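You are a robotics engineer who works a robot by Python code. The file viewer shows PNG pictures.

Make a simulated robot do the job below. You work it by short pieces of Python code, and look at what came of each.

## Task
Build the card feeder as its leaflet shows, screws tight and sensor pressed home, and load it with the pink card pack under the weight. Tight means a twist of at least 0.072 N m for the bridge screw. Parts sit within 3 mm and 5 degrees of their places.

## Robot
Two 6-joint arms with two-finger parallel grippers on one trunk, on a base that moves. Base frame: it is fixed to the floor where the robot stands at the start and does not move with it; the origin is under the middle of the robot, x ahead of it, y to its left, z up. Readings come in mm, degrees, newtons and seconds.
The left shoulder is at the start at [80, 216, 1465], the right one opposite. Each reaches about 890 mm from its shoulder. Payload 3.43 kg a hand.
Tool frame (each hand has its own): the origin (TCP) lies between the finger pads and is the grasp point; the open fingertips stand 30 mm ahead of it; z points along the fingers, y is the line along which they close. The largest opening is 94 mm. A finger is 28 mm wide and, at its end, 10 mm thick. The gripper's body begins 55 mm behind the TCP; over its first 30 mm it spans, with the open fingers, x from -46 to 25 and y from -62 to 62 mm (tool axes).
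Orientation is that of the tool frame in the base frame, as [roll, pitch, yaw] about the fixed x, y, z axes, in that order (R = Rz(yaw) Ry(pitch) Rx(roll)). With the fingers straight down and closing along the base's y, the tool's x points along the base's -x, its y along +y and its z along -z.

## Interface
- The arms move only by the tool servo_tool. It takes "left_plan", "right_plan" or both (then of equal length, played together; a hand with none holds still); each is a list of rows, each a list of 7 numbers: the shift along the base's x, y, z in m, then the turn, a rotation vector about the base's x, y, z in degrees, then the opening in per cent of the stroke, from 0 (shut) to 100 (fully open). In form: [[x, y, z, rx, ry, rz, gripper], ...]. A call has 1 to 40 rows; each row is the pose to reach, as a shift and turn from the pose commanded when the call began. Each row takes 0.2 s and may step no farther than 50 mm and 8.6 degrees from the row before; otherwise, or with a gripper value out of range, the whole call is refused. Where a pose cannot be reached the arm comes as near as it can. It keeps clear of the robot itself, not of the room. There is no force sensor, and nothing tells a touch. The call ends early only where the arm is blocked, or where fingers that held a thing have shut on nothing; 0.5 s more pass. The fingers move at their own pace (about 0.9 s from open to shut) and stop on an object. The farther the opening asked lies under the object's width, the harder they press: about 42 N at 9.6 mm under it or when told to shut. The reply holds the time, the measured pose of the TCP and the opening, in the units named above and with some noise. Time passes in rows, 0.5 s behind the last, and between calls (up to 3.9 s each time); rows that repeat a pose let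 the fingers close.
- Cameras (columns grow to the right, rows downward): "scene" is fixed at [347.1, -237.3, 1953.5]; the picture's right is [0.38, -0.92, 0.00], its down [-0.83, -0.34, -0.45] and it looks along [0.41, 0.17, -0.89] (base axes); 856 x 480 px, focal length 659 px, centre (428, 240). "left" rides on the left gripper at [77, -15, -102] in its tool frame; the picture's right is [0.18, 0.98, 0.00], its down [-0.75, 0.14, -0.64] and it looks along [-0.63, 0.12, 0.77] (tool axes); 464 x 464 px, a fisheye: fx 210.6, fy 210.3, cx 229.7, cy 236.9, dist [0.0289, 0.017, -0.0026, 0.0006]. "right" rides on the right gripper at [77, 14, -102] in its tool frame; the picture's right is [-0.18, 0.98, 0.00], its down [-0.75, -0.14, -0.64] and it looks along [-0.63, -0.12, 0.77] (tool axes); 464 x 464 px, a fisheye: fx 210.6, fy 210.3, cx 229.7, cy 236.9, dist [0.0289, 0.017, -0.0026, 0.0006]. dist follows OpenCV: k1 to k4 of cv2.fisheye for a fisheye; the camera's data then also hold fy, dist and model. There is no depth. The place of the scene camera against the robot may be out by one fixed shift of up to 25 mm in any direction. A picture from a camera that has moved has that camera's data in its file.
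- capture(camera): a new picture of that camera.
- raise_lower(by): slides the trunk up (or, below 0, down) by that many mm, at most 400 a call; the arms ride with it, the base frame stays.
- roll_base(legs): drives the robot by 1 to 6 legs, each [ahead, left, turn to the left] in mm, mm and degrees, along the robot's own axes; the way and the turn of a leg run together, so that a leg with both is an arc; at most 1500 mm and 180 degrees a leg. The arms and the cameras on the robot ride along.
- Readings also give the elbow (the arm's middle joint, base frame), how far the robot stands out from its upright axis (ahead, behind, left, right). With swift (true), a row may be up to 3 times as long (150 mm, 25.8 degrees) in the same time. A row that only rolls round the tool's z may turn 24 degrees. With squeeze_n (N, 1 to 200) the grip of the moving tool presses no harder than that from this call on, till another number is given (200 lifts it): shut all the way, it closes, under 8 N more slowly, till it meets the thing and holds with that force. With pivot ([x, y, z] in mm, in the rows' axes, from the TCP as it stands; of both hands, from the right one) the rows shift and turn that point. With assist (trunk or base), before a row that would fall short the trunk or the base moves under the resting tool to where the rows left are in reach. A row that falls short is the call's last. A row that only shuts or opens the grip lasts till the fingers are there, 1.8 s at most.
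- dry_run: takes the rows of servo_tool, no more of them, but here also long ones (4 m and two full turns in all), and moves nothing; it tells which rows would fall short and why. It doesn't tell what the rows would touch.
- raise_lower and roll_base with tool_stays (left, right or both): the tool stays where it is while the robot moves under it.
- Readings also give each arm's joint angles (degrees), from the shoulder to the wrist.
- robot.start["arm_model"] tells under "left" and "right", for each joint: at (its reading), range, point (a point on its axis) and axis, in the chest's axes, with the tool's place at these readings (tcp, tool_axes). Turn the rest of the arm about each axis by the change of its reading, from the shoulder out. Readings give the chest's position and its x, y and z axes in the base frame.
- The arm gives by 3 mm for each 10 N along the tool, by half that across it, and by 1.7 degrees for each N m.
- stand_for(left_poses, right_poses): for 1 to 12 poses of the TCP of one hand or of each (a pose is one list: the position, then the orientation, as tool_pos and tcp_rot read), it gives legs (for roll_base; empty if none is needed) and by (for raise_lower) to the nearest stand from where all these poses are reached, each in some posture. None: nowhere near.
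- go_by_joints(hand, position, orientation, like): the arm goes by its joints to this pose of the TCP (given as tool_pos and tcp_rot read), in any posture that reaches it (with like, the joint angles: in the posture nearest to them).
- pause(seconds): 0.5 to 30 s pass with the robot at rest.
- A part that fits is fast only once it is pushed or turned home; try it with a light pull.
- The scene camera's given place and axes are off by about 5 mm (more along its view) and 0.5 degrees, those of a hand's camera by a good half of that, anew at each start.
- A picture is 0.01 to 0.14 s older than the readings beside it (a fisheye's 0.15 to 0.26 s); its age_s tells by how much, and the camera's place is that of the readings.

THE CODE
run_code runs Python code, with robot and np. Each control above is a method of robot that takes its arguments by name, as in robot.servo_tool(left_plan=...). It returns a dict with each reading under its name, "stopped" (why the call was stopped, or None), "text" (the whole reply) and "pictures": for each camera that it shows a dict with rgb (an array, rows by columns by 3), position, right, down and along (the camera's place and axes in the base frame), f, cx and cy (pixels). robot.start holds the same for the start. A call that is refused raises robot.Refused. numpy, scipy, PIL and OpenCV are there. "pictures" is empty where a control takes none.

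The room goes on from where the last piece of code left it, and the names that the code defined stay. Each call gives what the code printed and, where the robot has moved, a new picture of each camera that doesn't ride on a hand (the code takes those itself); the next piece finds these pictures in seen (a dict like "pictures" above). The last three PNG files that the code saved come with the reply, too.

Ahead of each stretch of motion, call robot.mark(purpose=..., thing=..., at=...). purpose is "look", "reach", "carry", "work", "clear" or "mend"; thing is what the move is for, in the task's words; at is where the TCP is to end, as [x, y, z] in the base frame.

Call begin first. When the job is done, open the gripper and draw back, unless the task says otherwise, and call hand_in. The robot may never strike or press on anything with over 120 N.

Request:
begin()

```text
The code runs in /workdir/runs/start0.
t: 0.0
left_tool_pos: [629.6, 112.7, 1097.4]
left_tcp_rot: [-180.0, 0.1, 179.9]
left_finger_gap: 93.9
left_joint angles: [-10.6, 38.4, 0.0, 76.1, 0.0, -114.5, 10.5]
left_elbow: [328.3, 168.9, 1204.7]
right_tool_pos: [445.1, -326.3, 1000.8]
right_tcp_rot: [180.0, 0.0, 180.0]
right_finger_gap: 93.9
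right_joint angles: [16.8, 6.2, 0.0, 107.9, 0.0, -114.1, -16.8]
right_elbow: [151.4, -235.7, 1108.6]
trunk travel left (down, up): [-797.0, 43.0]
robot x, y, heading: [1.3, -0.6, -0.2]
stands out: [675.0, 332.0, 304.0, 388.0]
chest position: [0.2, 0.5, 1465.4]
chest axes: [[1.0, 0.0, -0.0003], [0.0, 1.0, 0.0], [0.0003, 0.0, 1.0]]
at 0 s; pictures: scene
```

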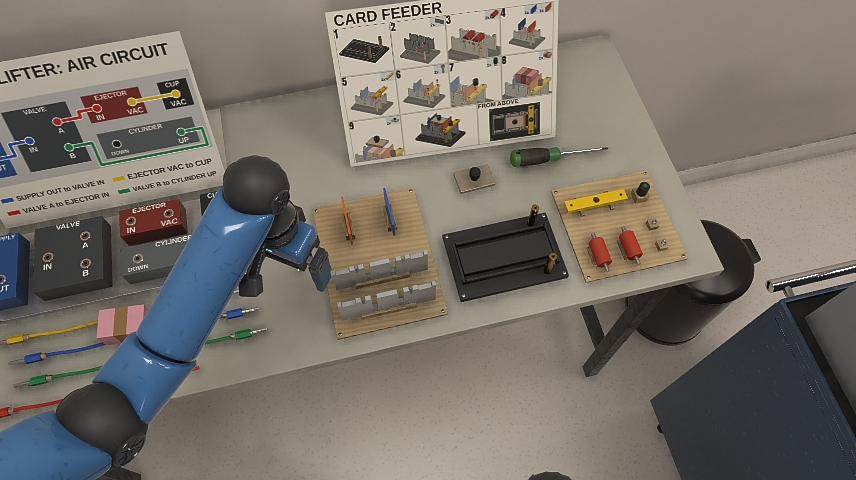

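```python
import cv2, os
from PIL import Image
print(robot.start.keys())
print(robot.start['arm_model'])
def save(name, rgb, box=None, s=1):
    im = rgb if box is None else rgb[box[1]:box[3], box[0]:box[2]]
    if s!=1: im = cv2.resize(im, None, fx=s, fy=s, interpolation=cv2.INTER_CUBIC)
    Image.fromarray(im).save(name)
P={}
for c in ['scene','left','right']:
    r=robot.capture(camera=c)
    P[c]=r['pictures'][c]
    print({k:v for k,v in P[c].items() if k!='rgb'})
print(r['text'])
save('a.png',P['scene']['rgb'],(315,0,575,175),5)
save('b.png',P['scene']['rgb'],(300,130,720,350),3.5)
save('c.png',np.hstack([P['left']['rgb'],P['right']['rgb']]),None,1.6)
```

```text
dict_keys(['stopped', 'text', 't', 'left_tool_pos', 'left_tcp_rot', 'left_finger_gap', 'left_joint angles', 'left_elbow', 'right_tool_pos', 'right_tcp_rot', 'right_finger_gap', 'right_joint angles', 'right_elbow', 'trunk travel left (down, up)', 'robot x, y, heading', 'stands out', 'chest position', 'chest axes', 'pictures', 'arm_model'])
{'left': {'at': [-10.64, 38.42, 0.0, 76.12, -0.05, -114.52, 10.52], 'range': [[-107.0, 107.0], [-66.0, 124.0], [0.0, 0.0], [2.0, 147.0], [-164.0, 164.0], [-115.0, 115.0], [-172.0, 172.0]], 'point': [[79.6, 215.7, 102.1], [79.6, 215.7, 0.2], [146.0, 203.2, -85.0], [329.5, 168.7, -260.7], [435.5, 148.8, -252.1], [628.5, 112.5, -162.4], [628.6, 112.6, -232.4]], 'axis': [[-0.0003, 0.0, 1.0], [-0.1847, -0.9828, 0.0], [0.0, 0.0, 0.0], [-0.1847, -0.9828, 0.0], [-0.8939, 0.168, -0.4156], [-0.1844, -0.9829, -0.0007], [-0.0007, -0.0006, 1.0]], 'slides': [False, False, False, False, False, False, False], 'tcp': [628.7, 112.7, -367.4], 'tool_axes': [[-1.0, 0.0019, -0.0007], [0.0019, 1.0, 0.0006], [0.0007, 0.0006, -1.0]]}, 'right': {'at': [16.82, 6.22, 0.0, 107.91, -0.01, -114.14, -16.83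], 'range': [[-107.0, 107.0], [-66.0, 124.0], [0.0, 0.0], [2.0, 147.0], [-164.0, 164.0], [-115.0, 115.0], [-172.0, 172.0]], 'point': [[79.6, -215.6, 102.1], [79.6, -215.6, 0.2], [90.9, -219.0, -107.8], [152.5, -237.6, -356.0], [255.8, -268.8, -348.2], [444.4, -325.9, -259.9], [444.4, -325.9, -329.9]], 'axis': [[0.0003, 0.0, -1.0], [-0.2894, -0.9572, 0.0], [0.0, 0.0, 0.0], [-0.2894, -0.9572, 0.0], [0.8734, -0.2641, 0.4091], [-0.2895, -0.9572, 0.0001], [0.0002, -0.0001, -1.0]], 'slides': [False, False, False, False, False, False, False], 'tcp': [444.4, -325.9, -464.9], 'tool_axes': [[-1.0, 0.0, -0.0002], [0.0, 1.0, -0.0001], [0.0002, -0.0001, -1.0]]}}
{'position': array([ 347.1, -237.3, 1953.5]), 'right': array([ 0.384 , -0.9233,  0.    ]), 'down': array([-0.8257, -0.3434, -0.4476]), 'along': array([ 0.4133,  0.1719, -0.8942]), 'f': 659.4, 'cx': 428.0, 'cy': 240.0, 'age_s': 0.062}
{'position': array([ 551.5,   98.1, 1198.4]), 'right': array([-0.1815,  0.9834, -0.    ]), 'down': array([0.754 , 0.1391, 0.6419]), 'along': array([ 0.6313,  0.1165, -0.7667]), 'f': 210.6, 'cx': 229.7, 'cy': 236.9, 'fy': 210.3, 'dist': array([ 0.0289,  0.017 , -0.0026,  0.0006]), 'model': 'fisheye', 'age_s': 0.193}
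{'position': array([ 366.9, -311. , 1101.9]), 'right': array([ 1.846e-01,  9.828e-01, -9.000e-04]), 'down': array([ 0.7539, -0.141 ,  0.6417]), 'along': array([ 0.6306, -0.1191, -0.767 ]), 'f': 210.6, 'cx': 229.7, 'cy': 236.9, 'fy': 210.3, 'dist': array([ 0.0289,  0.017 , -0.0026,  0.0006]), 'model': 'fisheye', 'age_s': 0.231}
taken
at 0 s; pictures: a.png, b.png, c.png
```

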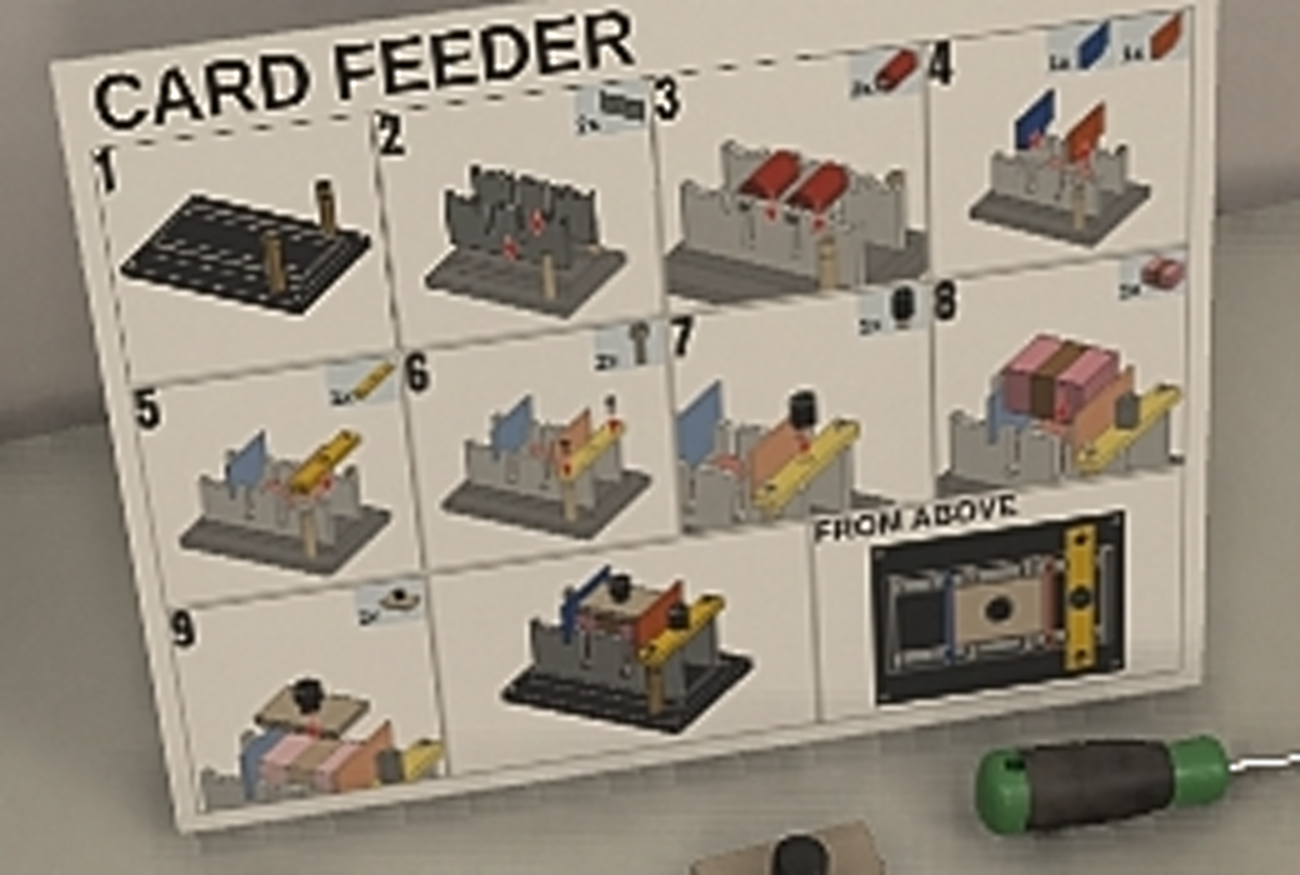

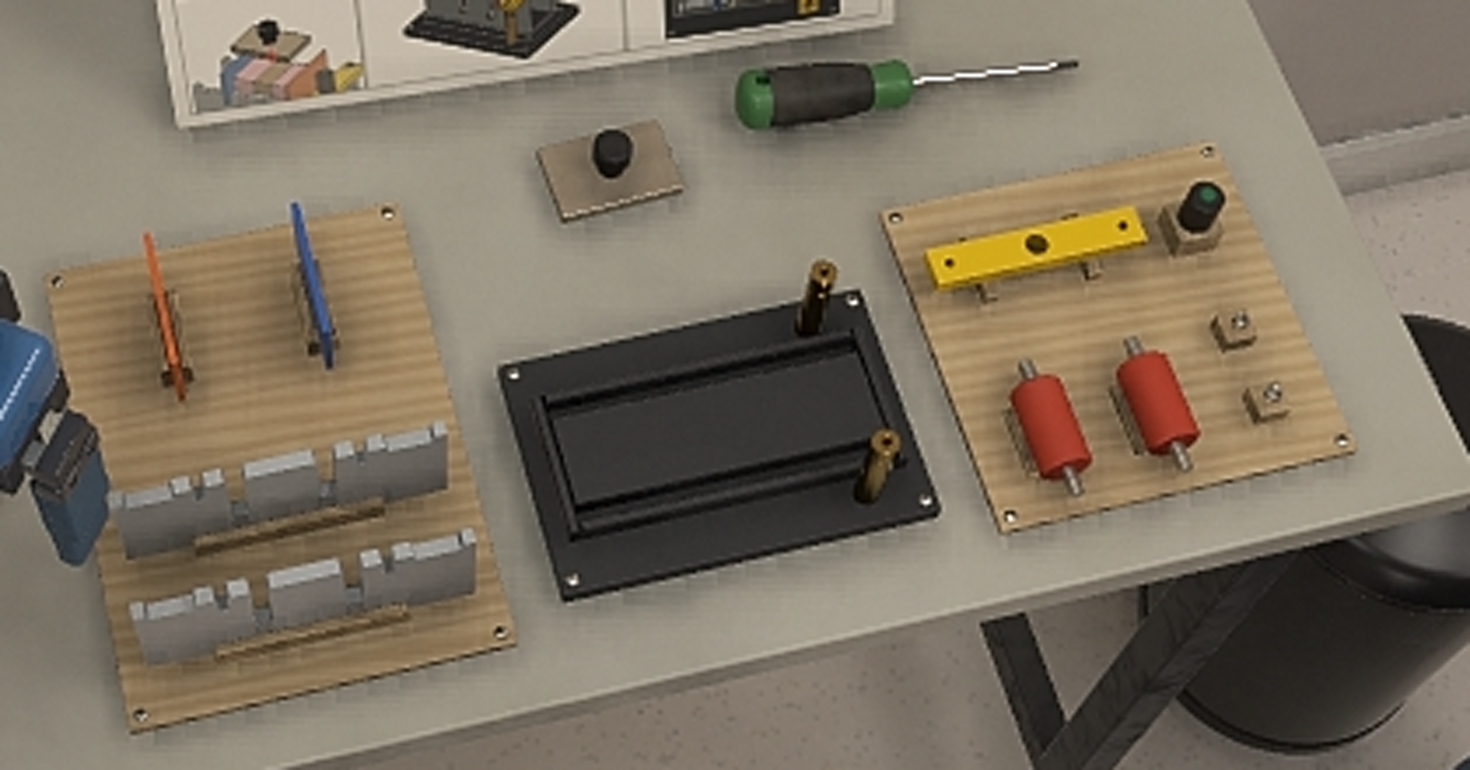

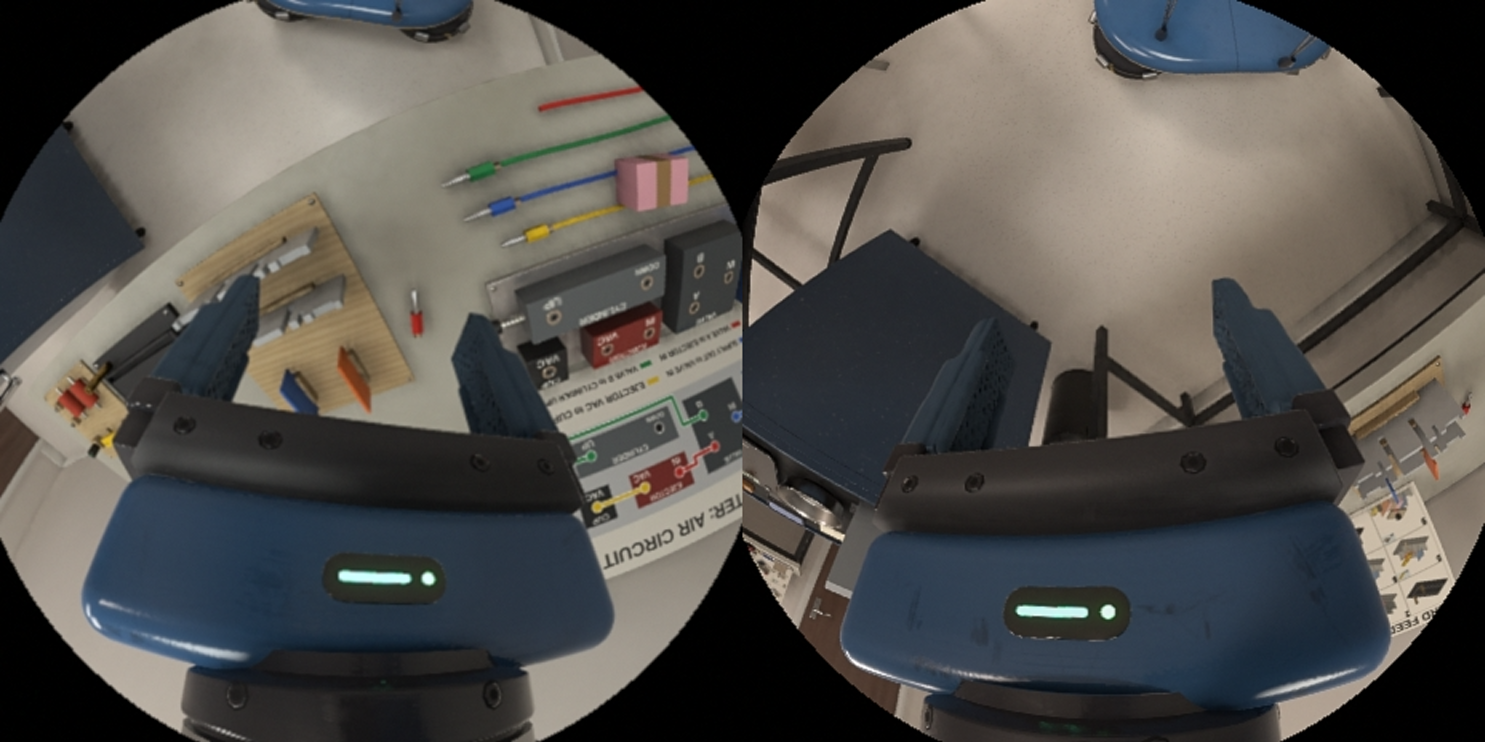

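```python
from scipy.spatial.transform import Rotation as Rot
from scipy.optimize import least_squares
np.set_printoptions(precision=2,suppress=True,linewidth=160)
def cap(c,n=1):
    acc=None
    for i in range(n):
        p=robot.capture(camera=c)['pictures'][c]
        acc=p['rgb'].astype(np.float32) if acc is None else acc+p['rgb']
    p=dict(p); p['f32']=acc/n; p['rgb']=np.clip(acc/n+.5,0,255).astype(np.uint8)
    return p
def camR(p): return np.array([p['right'],p['down'],p['along']],float).T
def ray(p,uv):
    uv=np.array(uv,float)
    x=(uv[...,0]-p['cx'])/p['f']; y=(uv[...,1]-p['cy'])/p.get('fy',p['f'])
    if p.get('model')=='fisheye':
        k=p['dist']; td=np.hypot(x,y); t=td.copy()
        for i in range(15):
            t=t-(t*(1+k[0]*t**2+k[1]*t**4+k[2]*t**6+k[3]*t**8)-td)/(1+3*k[0]*t**2+5*k[1]*t**4+7*k[2]*t**6+9*k[3]*t**8)
        s=np.sin(t)/np.maximum(td,1e-9)
        d=np.stack([x*s,y*s,np.cos(t)],-1)
    else:
        d=np.stack([x,y,np.ones_like(x)],-1); d/=np.linalg.norm(d,axis=-1,keepdims=True)
    return d@camR(p).T
def proj(p,X):
    d=(np.array(X,float)-p['position'])@camR(p)
    if p.get('model')=='fisheye':
        k=p['dist']; r=np.hypot(d[...,0],d[...,1]); t=np.arctan2(r,d[...,2])
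        td=t*(1+k[0]*t**2+k[1]*t**4+k[2]*t**6+k[3]*t**8); s=td/np.maximum(r,1e-9)
        return np.stack([p['cx']+p['f']*d[...,0]*s,p['cy']+p['fy']*d[...,1]*s],-1)
    return np.stack([p['cx']+p['f']*d[...,0]/d[...,2],p['cy']+p['f']*d[...,1]/d[...,2]],-1)
def onz(p,uv,z):
    d=ray(p,uv); t=(z-p['position'][2])/d[...,2]
    return p['position']+d*t[...,None]
def tri(obs):
    A=np.zeros((3,3));b=np.zeros(3)
    for p,uv in obs:
        d=ray(p,uv);M=np.eye(3)-np.outer(d,d);A+=M;b+=M@p['position']
    X=np.linalg.solve(A,b)
    return X,[np.round(proj(p,X)-uv,1) for p,uv in obs]
def zoom(name,p,box,s,grid=10,pts=None,gamma=1.0):
    rgb=p['rgb'] if isinstance(p,dict) else p
    if gamma!=1.0:
        src=p['f32'] if isinstance(p,dict) and 'f32' in p else rgb.astype(np.float32)
        rgb=np.clip(255*(src/255)**gamma,0,255).astype(np.uint8)
    x0,y0,x1,y1=box
    im=cv2.resize(rgb[y0:y1,x0:x1],None,fx=s,fy=s,interpolation=cv2.INTER_CUBIC).copy()
    if grid:
        for x in range((x0+grid-1)//grid*grid,x1,grid):
            X=int((x-x0+.5)*s); cv2.line(im,(X,0),(X,8),(255,255,0),1); cv2.putText(im,str(x),(X-12,20),0,0.4,(255,255,0),1)
            for y in range((y0+grid-1)//grid*grid,y1,grid):
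                cv2.circle(im,(X,int((y-y0+.5)*s)),1,(0,255,255),-1)
        for y in range((y0+grid-1)//grid*grid,y1,grid):
            Y=int((y-y0+.5)*s); cv2.line(im,(0,Y),(8,Y),(255,255,0),1); cv2.putText(im,str(y),(10,Y+4),0,0.4,(255,255,0),1)
    if pts is not None:
        for u,v in pts: cv2.drawMarker(im,(int((u-x0+.5)*s),int((v-y0+.5)*s)),(255,0,255),cv2.MARKER_CROSS,9,1)
    if name: Image.fromarray(im).save(name)
    return im
S0=cap('scene',12);L0=cap('left',8);R0=cap('right',8)
zoom('a.png',S0,(305,180,455,345),8)
zoom('b.png',L0,(90,105,280,275),7)
zoom('c.png',S0,(435,140,700,310),6,gamma=0.7)
```

```text
at 0 s; pictures: a.png, b.png, c.png
```

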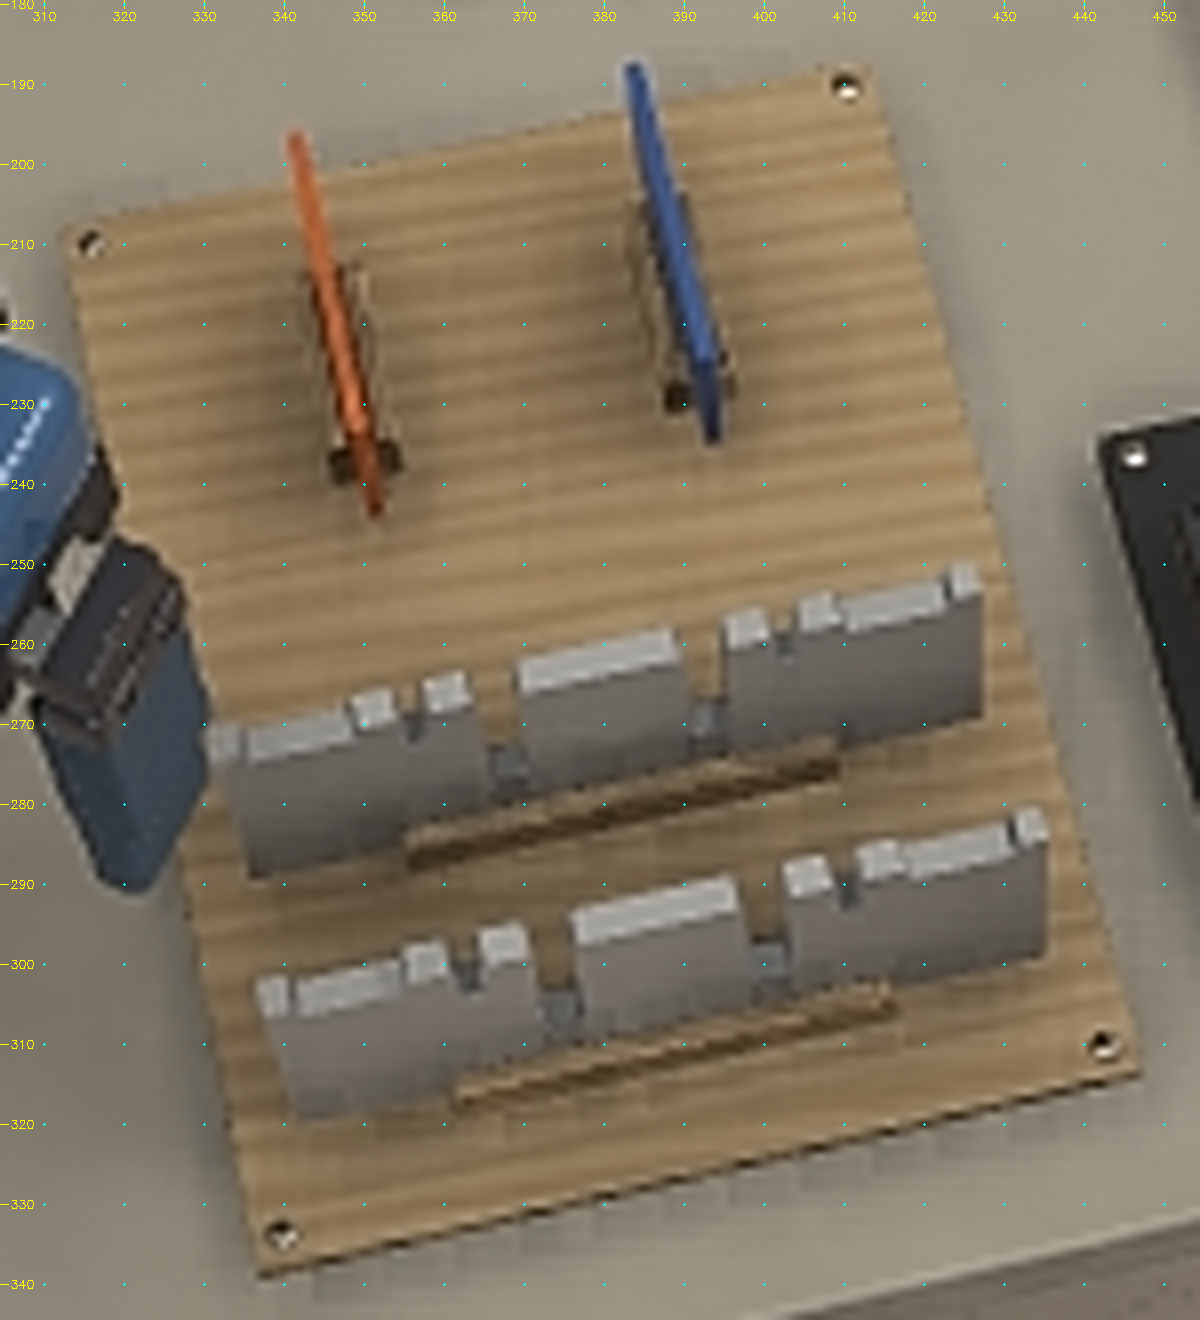

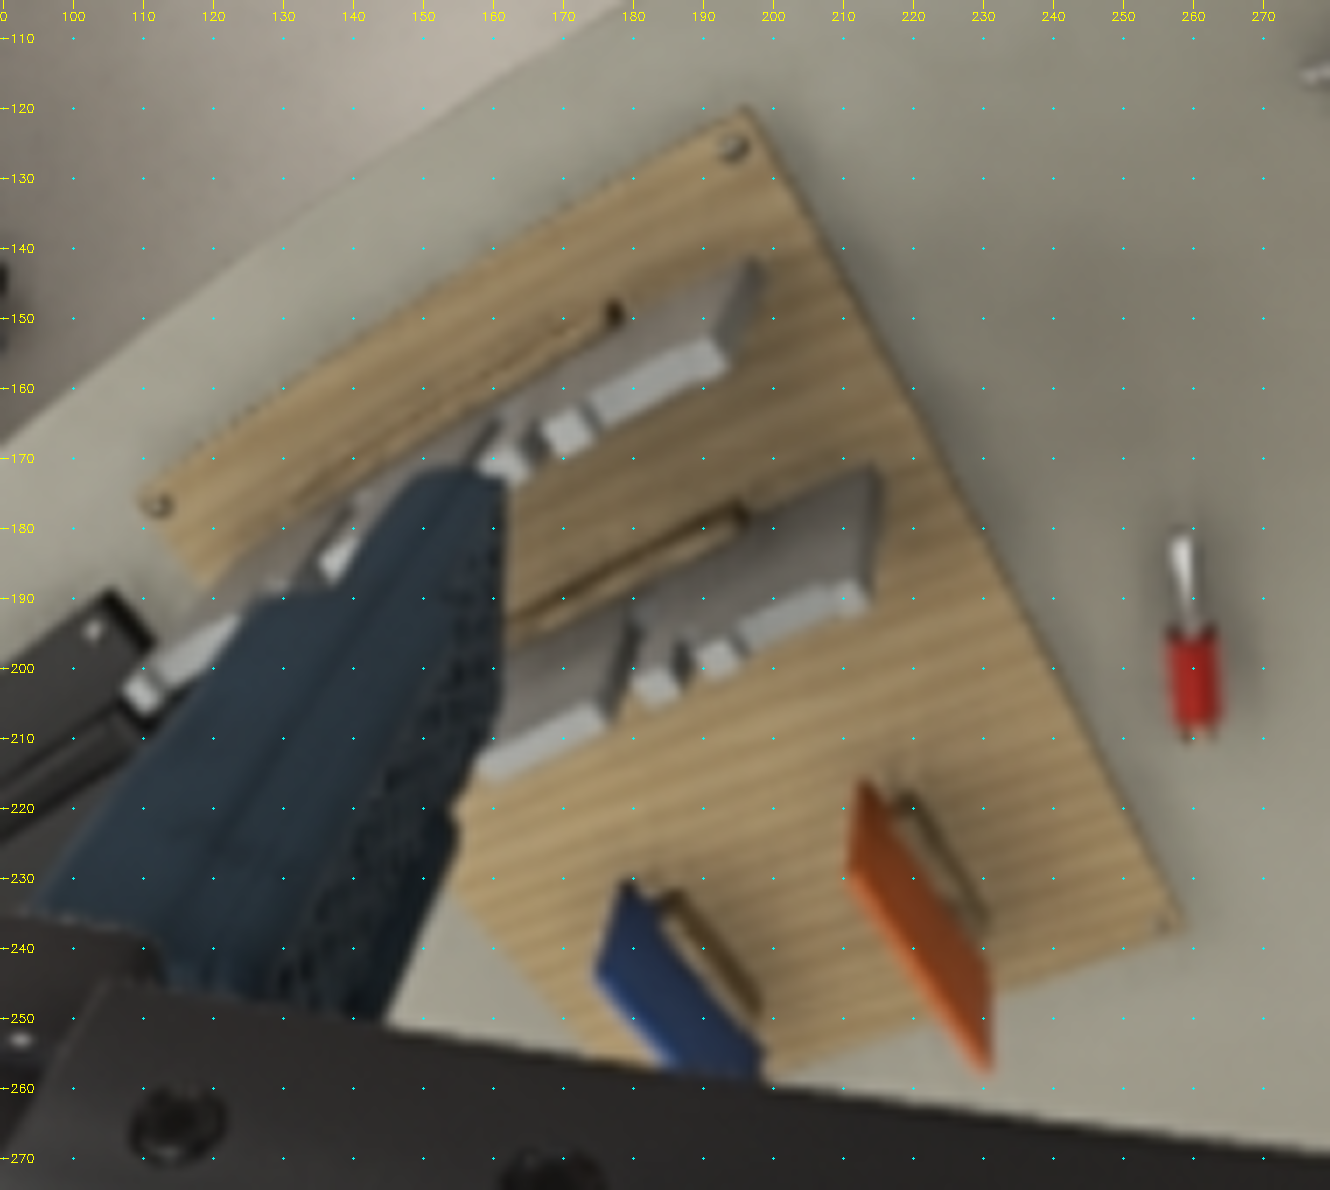

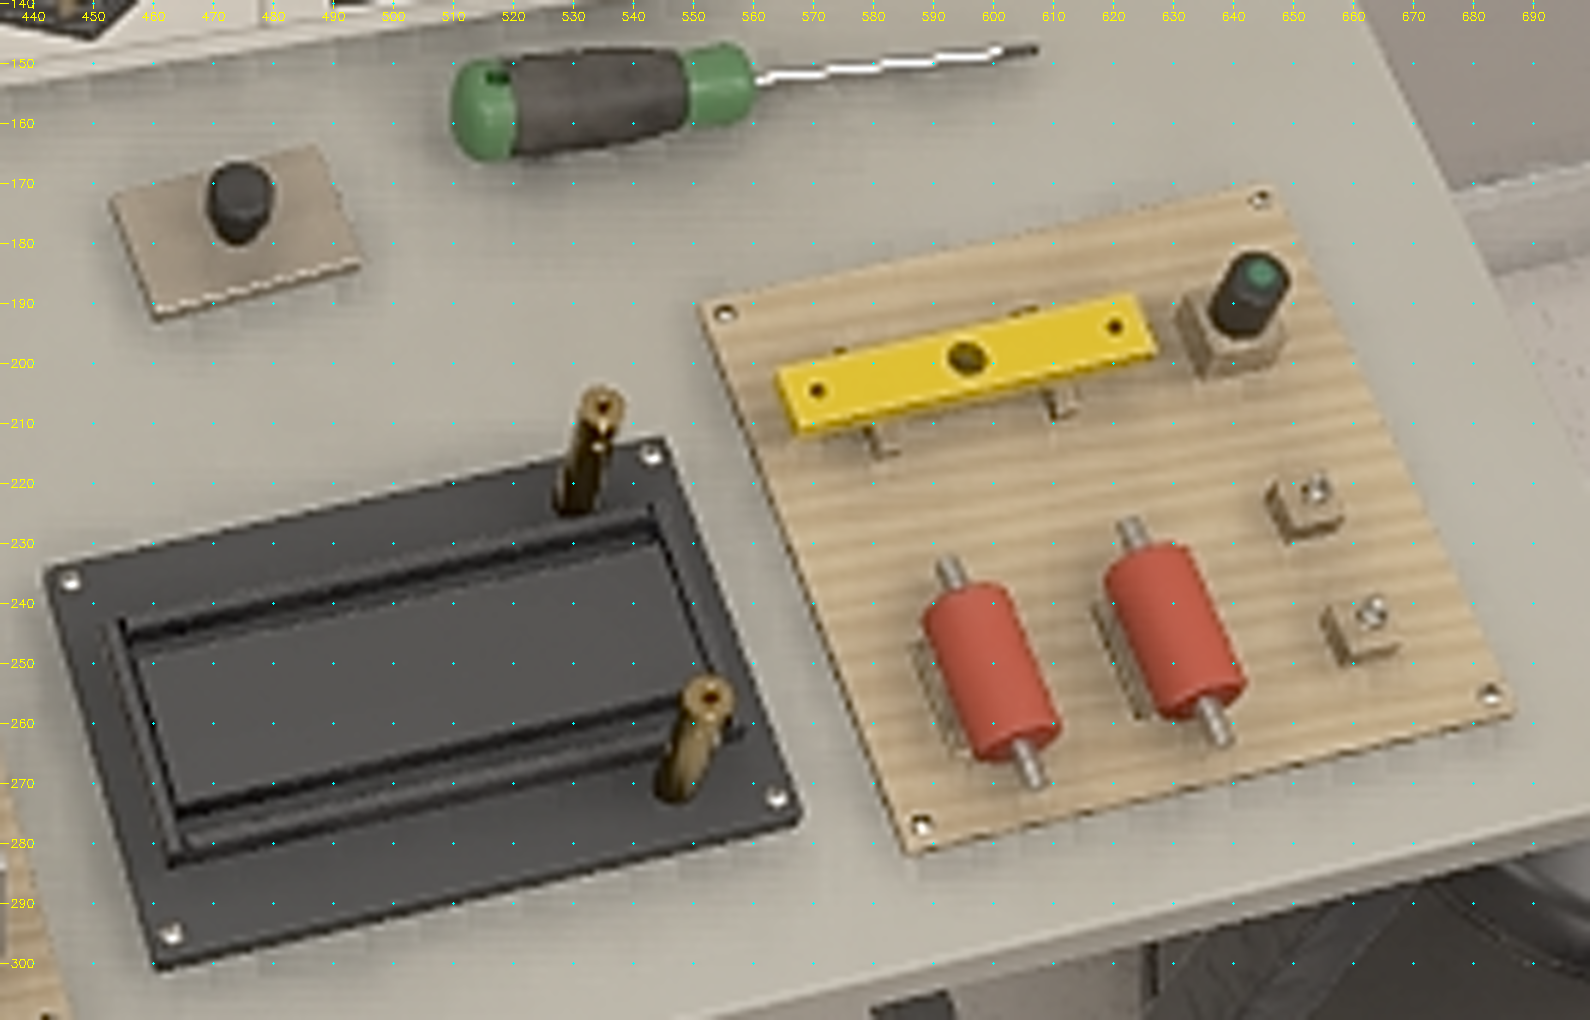

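```python
for n,a,b in [('tl',(339.8,333.8),(194.3,125.7)),('tr',(442.5,310.2),(112,176.7)),('far',(315.8,209.8),(255.5,236.6)),('otop',(341.4,196.2),(230.7,257.5)),('otop2',(349.3,233),(211,228.5)),('btop',(392.5,224.3),(175,243.3)),('base',(463,295),(103,194.5)),('w',(338.6,304),(191,155.7))]:
    print(n,tri([(S0,a),(L0,b)]))
zoom('a.png',S0,(315,0,450,100),10,grid=0)
zoom('b.png',S0,(435,0,570,100),10,grid=0)
zoom('c.png',S0,(345,90,565,170),7,grid=0)
```

```text
tl (array([627.24,  50.58, 837.77]), [array([-1.5,  2.2]), array([-1. ,  2.6])])
tr (array([ 736.78, -102.54,  844.75]), [array([-0.4,  1.7]), array([0.1, 1.6])])
far (array([846.33, 210.93, 824.64]), [array([-1.1, -0.8]), array([-1. , -0.5])])
otop (array([865.04, 156.14, 883.72]), [array([-0.9, -0.9]), array([-0.9, -0.6])])
otop2 (array([801.28, 107.74, 878.54]), [array([0. , 0.3]), array([0.1, 0.3])])
btop (array([844.18,  39.83, 887.75]), [array([-0. ,  0.1]), array([-0. ,  0.1])])
base (array([ 776.4 , -126.43,  850.23]), [array([-0.2,  1.5]), array([0.2, 1.3])])
w (array([660.28,  59.5 , 896.66]), [array([-0.7,  1.9]), array([-0.2,  2.3])])
at 0 s; pictures: a.png, b.png, c.png
```

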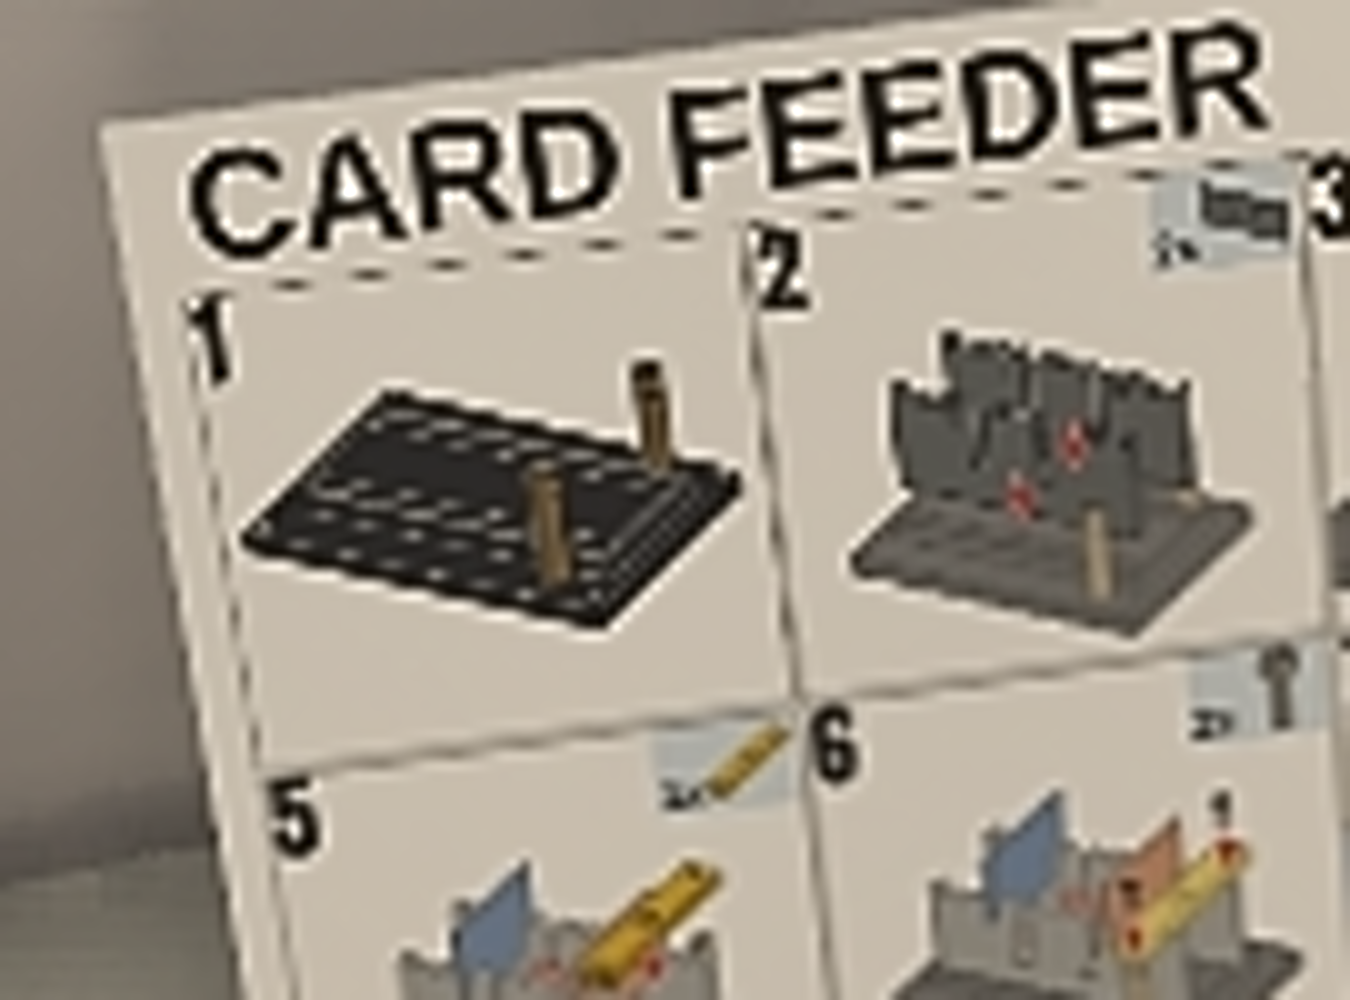

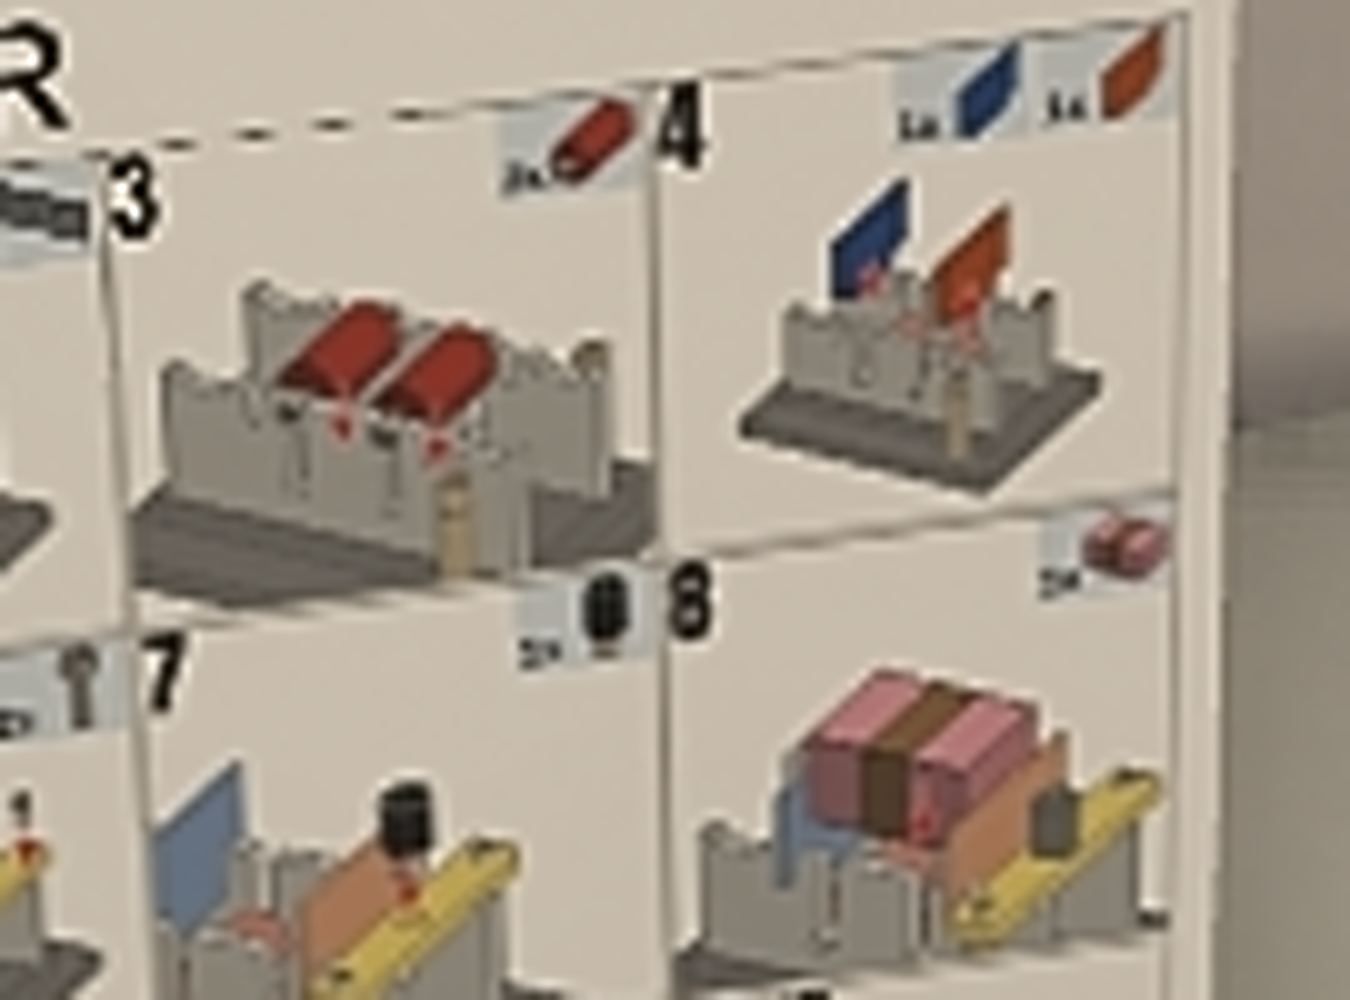

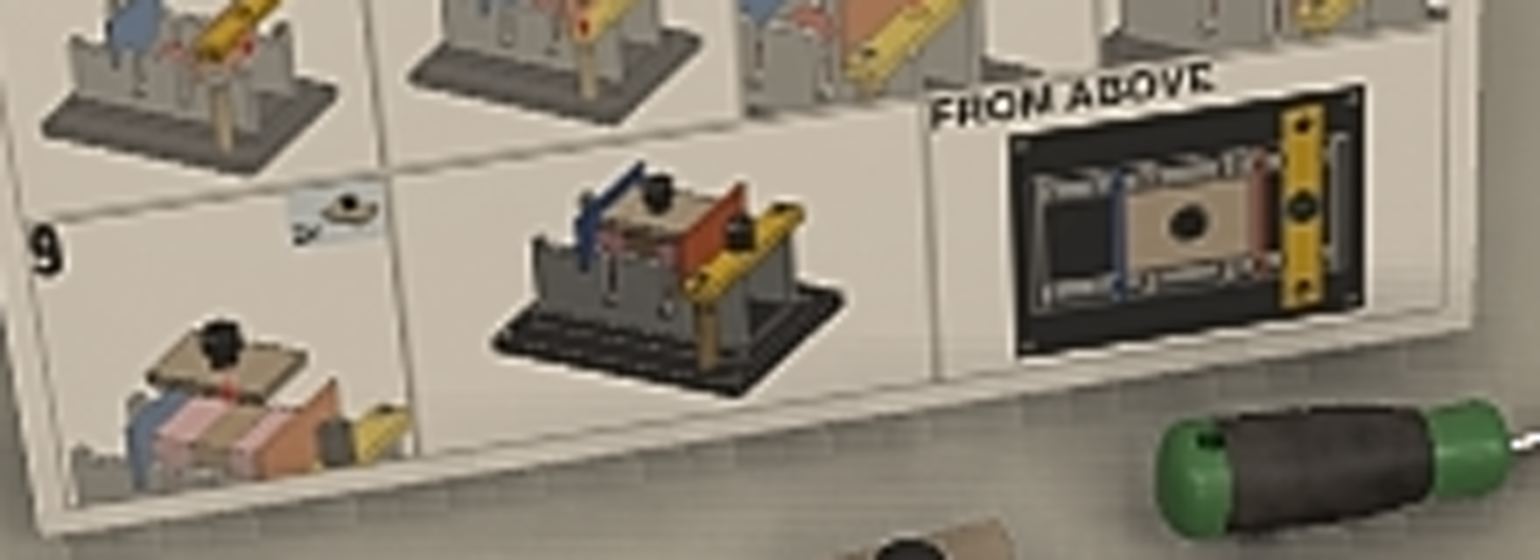

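```python
Z=838
pts=dict(t1=(339.8,333.8),t2=(442.5,310.2),t3=(410.3,190.2),t4=(315.8,209.8),b1=(463,295),b2=(564,272.5),b3=(543,215.3),b4=(446.2,236.3),u1=(588.2,277),u2=(683,255.3),u3=(644.5,172.7),u4=(555.3,191.8),e1=(200,391),e2=(722,270),e3=(611,33),sd0=(510,158),sd1=(607,147.5),w1=(460.5,192),w2=(494.5,183),w3=(487,163.7),w4=(452.7,172.5),card=(120,335),l1=(351,166),l2=(555,136))
W={k:onz(S0,v,Z) for k,v in pts.items()}
def ang(a,b): d=W[b]-W[a]; return round(np.degrees(np.arctan2(d[1],d[0])),1),round(np.linalg.norm(d),1)
for a,b in [('t1','t2'),('t4','t3'),('t1','t4'),('t2','t3'),('b1','b2'),('b4','b3'),('b1','b4'),('b2','b3'),('u1','u2'),('u1','u4'),('e1','e2'),('e2','e3'),('sd0','sd1'),('w1','w2'),('w1','w4')]: print(a,b,ang(a,b))
th=np.radians(35.5); Rt=np.array([[np.cos(th),-np.sin(th),0],[np.sin(th),np.cos(th),0],[0,0,1]])
for k in W: print(k,W[k],W[k]@Rt)
def ortho(p,z,xr,yr,s,R=None,o=(0,0,0),grid=50,gamma=1.0,pts=None):
    R=Rt if R is None else R
    xs=np.arange(xr[1],xr[0],-1/s); ys=np.arange(yr[1],yr[0],-1/s)
    X,Y=np.meshgrid(xs,ys,indexing='ij'); Pw=np.stack([X,Y,np.full_like(X,z)],-1)@R.T+np.array(o)
    uv=proj(p,Pw).astype(np.float32)
    src=p.get('f32',p['rgb']).astype(np.float32)
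    im=cv2.remap(src,uv[...,0],uv[...,1],cv2.INTER_CUBIC)
    im=np.clip(255*(np.clip(im,0,255)/255)**gamma,0,255).astype(np.uint8)
    if grid:
        gx=np.arange(np.ceil(xr[0]/grid)*grid,xr[1],grid); gy=np.arange(np.ceil(yr[0]/grid)*grid,yr[1],grid)
        for x in gx:
            cv2.putText(im,'%g'%x,(2,int((xr[1]-x)*s)+4),0,0.4,(255,255,0),1)
            for y in gy: cv2.circle(im,(int(round((yr[1]-y)*s)),int(round((xr[1]-x)*s))),1,(0,255,255),-1)
        for y in gy: cv2.putText(im,'%g'%y,(int((yr[1]-y)*s)-12,12),0,0.4,(255,255,0),1)
    if pts is not None:
        for x,y in pts: cv2.drawMarker(im,(int(round((yr[1]-y)*s)),int(round((xr[1]-x)*s))),(255,0,255),cv2.MARKER_CROSS,9,1)
    return im
save('a.png',ortho(S0,Z,(100,1200),(-1500,500),0.75,grid=100))
save('b.png',ortho(S0,0,(-100,1500),(-2000,800),0.5,grid=200))
zoom('c.png',R0,(0,0,464,464),2.5,grid=0,gamma=.8)
```

```text
t1 t2 (np.float64(-53.7), np.float64(187.1))
t4 t3 (np.float64(-53.8), np.float64(187.7))
t1 t4 (np.float64(36.4), np.float64(258.1))
t2 t3 (np.float64(36.2), np.float64(257.8))
b1 b2 (np.float64(-54.0), np.float64(192.8))
b4 b3 (np.float64(-53.8), np.float64(192.6))
b1 b4 (np.float64(36.2), np.float64(123.0))
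b2 b3 (np.float64(36.3), np.float64(123.9))
u1 u2 (np.float64(-53.8), np.float64(187.4))
u1 u4 (np.float64(36.4), np.float64(187.4))
e1 e2 (np.float64(-53.9), np.float64(957.5))
e2 e3 (np.float64(35.5), np.float64(596.7))
sd0 sd1 (np.float64(-60.1), np.float64(200.4))
w1 w2 (np.float64(-50.4), np.float64(70.8))
w1 w4 (np.float64(40.5), np.float64(47.4))
t1 [631.81  49.82 838.  ] [ 543.3  -326.33  838.  ]
t2 [ 742.49 -101.05  838.  ] [ 545.79 -513.43  838.  ]
t3 [950.43  51.32 838.  ] [ 803.56 -510.13  838.  ]
t4 [839.64 202.84 838.  ] [ 801.35 -322.45  838.  ]
b1 [ 783.96 -124.44  838.  ] [ 565.97 -556.55  838.  ]
b2 [ 897.15 -280.46  838.  ] [ 567.51 -749.31  838.  ]
b3 [ 997.   -207.12  838.  ] [ 691.4  -747.58  838.  ]
b4 [883.19 -51.72 838.  ] [ 688.98 -554.98  838.  ]
u1 [ 905.58 -324.28  838.  ] [ 548.94 -789.88  838.  ]
u2 [1016.26 -475.45  838.  ] [ 551.26 -977.22  838.  ]
u3 [1166.98 -363.77  838.  ] [ 738.82 -973.82  838.  ]
u4 [1056.41 -213.02  838.  ] [ 736.34 -786.88  838.  ]
e1 [449.44 224.38 838.  ] [496.2  -78.32 838.  ]
e2 [1014.21 -548.8   838.  ] [  507.   -1035.74   838.  ]
e3 [1500.17 -202.58  838.  ] [ 1103.68 -1036.07   838.  ]
sd0 [1097.03 -104.56  838.  ] [ 832.39 -722.17  838.  ]
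sd1 [1196.89 -278.31  838.  ] [ 812.79 -921.61  838.  ]
w1 [984.5 -41.3 838. ] [ 777.51 -605.33  838.  ]
w2 [1029.56  -95.87  838.  ] [ 782.52 -675.92  838.  ]
w3 [1066.4   -66.45  838.  ] [ 829.58 -673.36  838.  ]
w4 [1020.58  -10.53  838.  ] [ 824.75 -601.23  838.  ]
card [480.89 406.96 838.  ] [627.82  52.06 838.  ]
l1 [956.58 183.35 838.  ] [ 885.24 -406.22  838.  ]
l2 [1183.43 -171.97  838.  ] [ 863.59 -827.23  838.  ]
at 0 s; pictures: a.png, b.png, c.png
```

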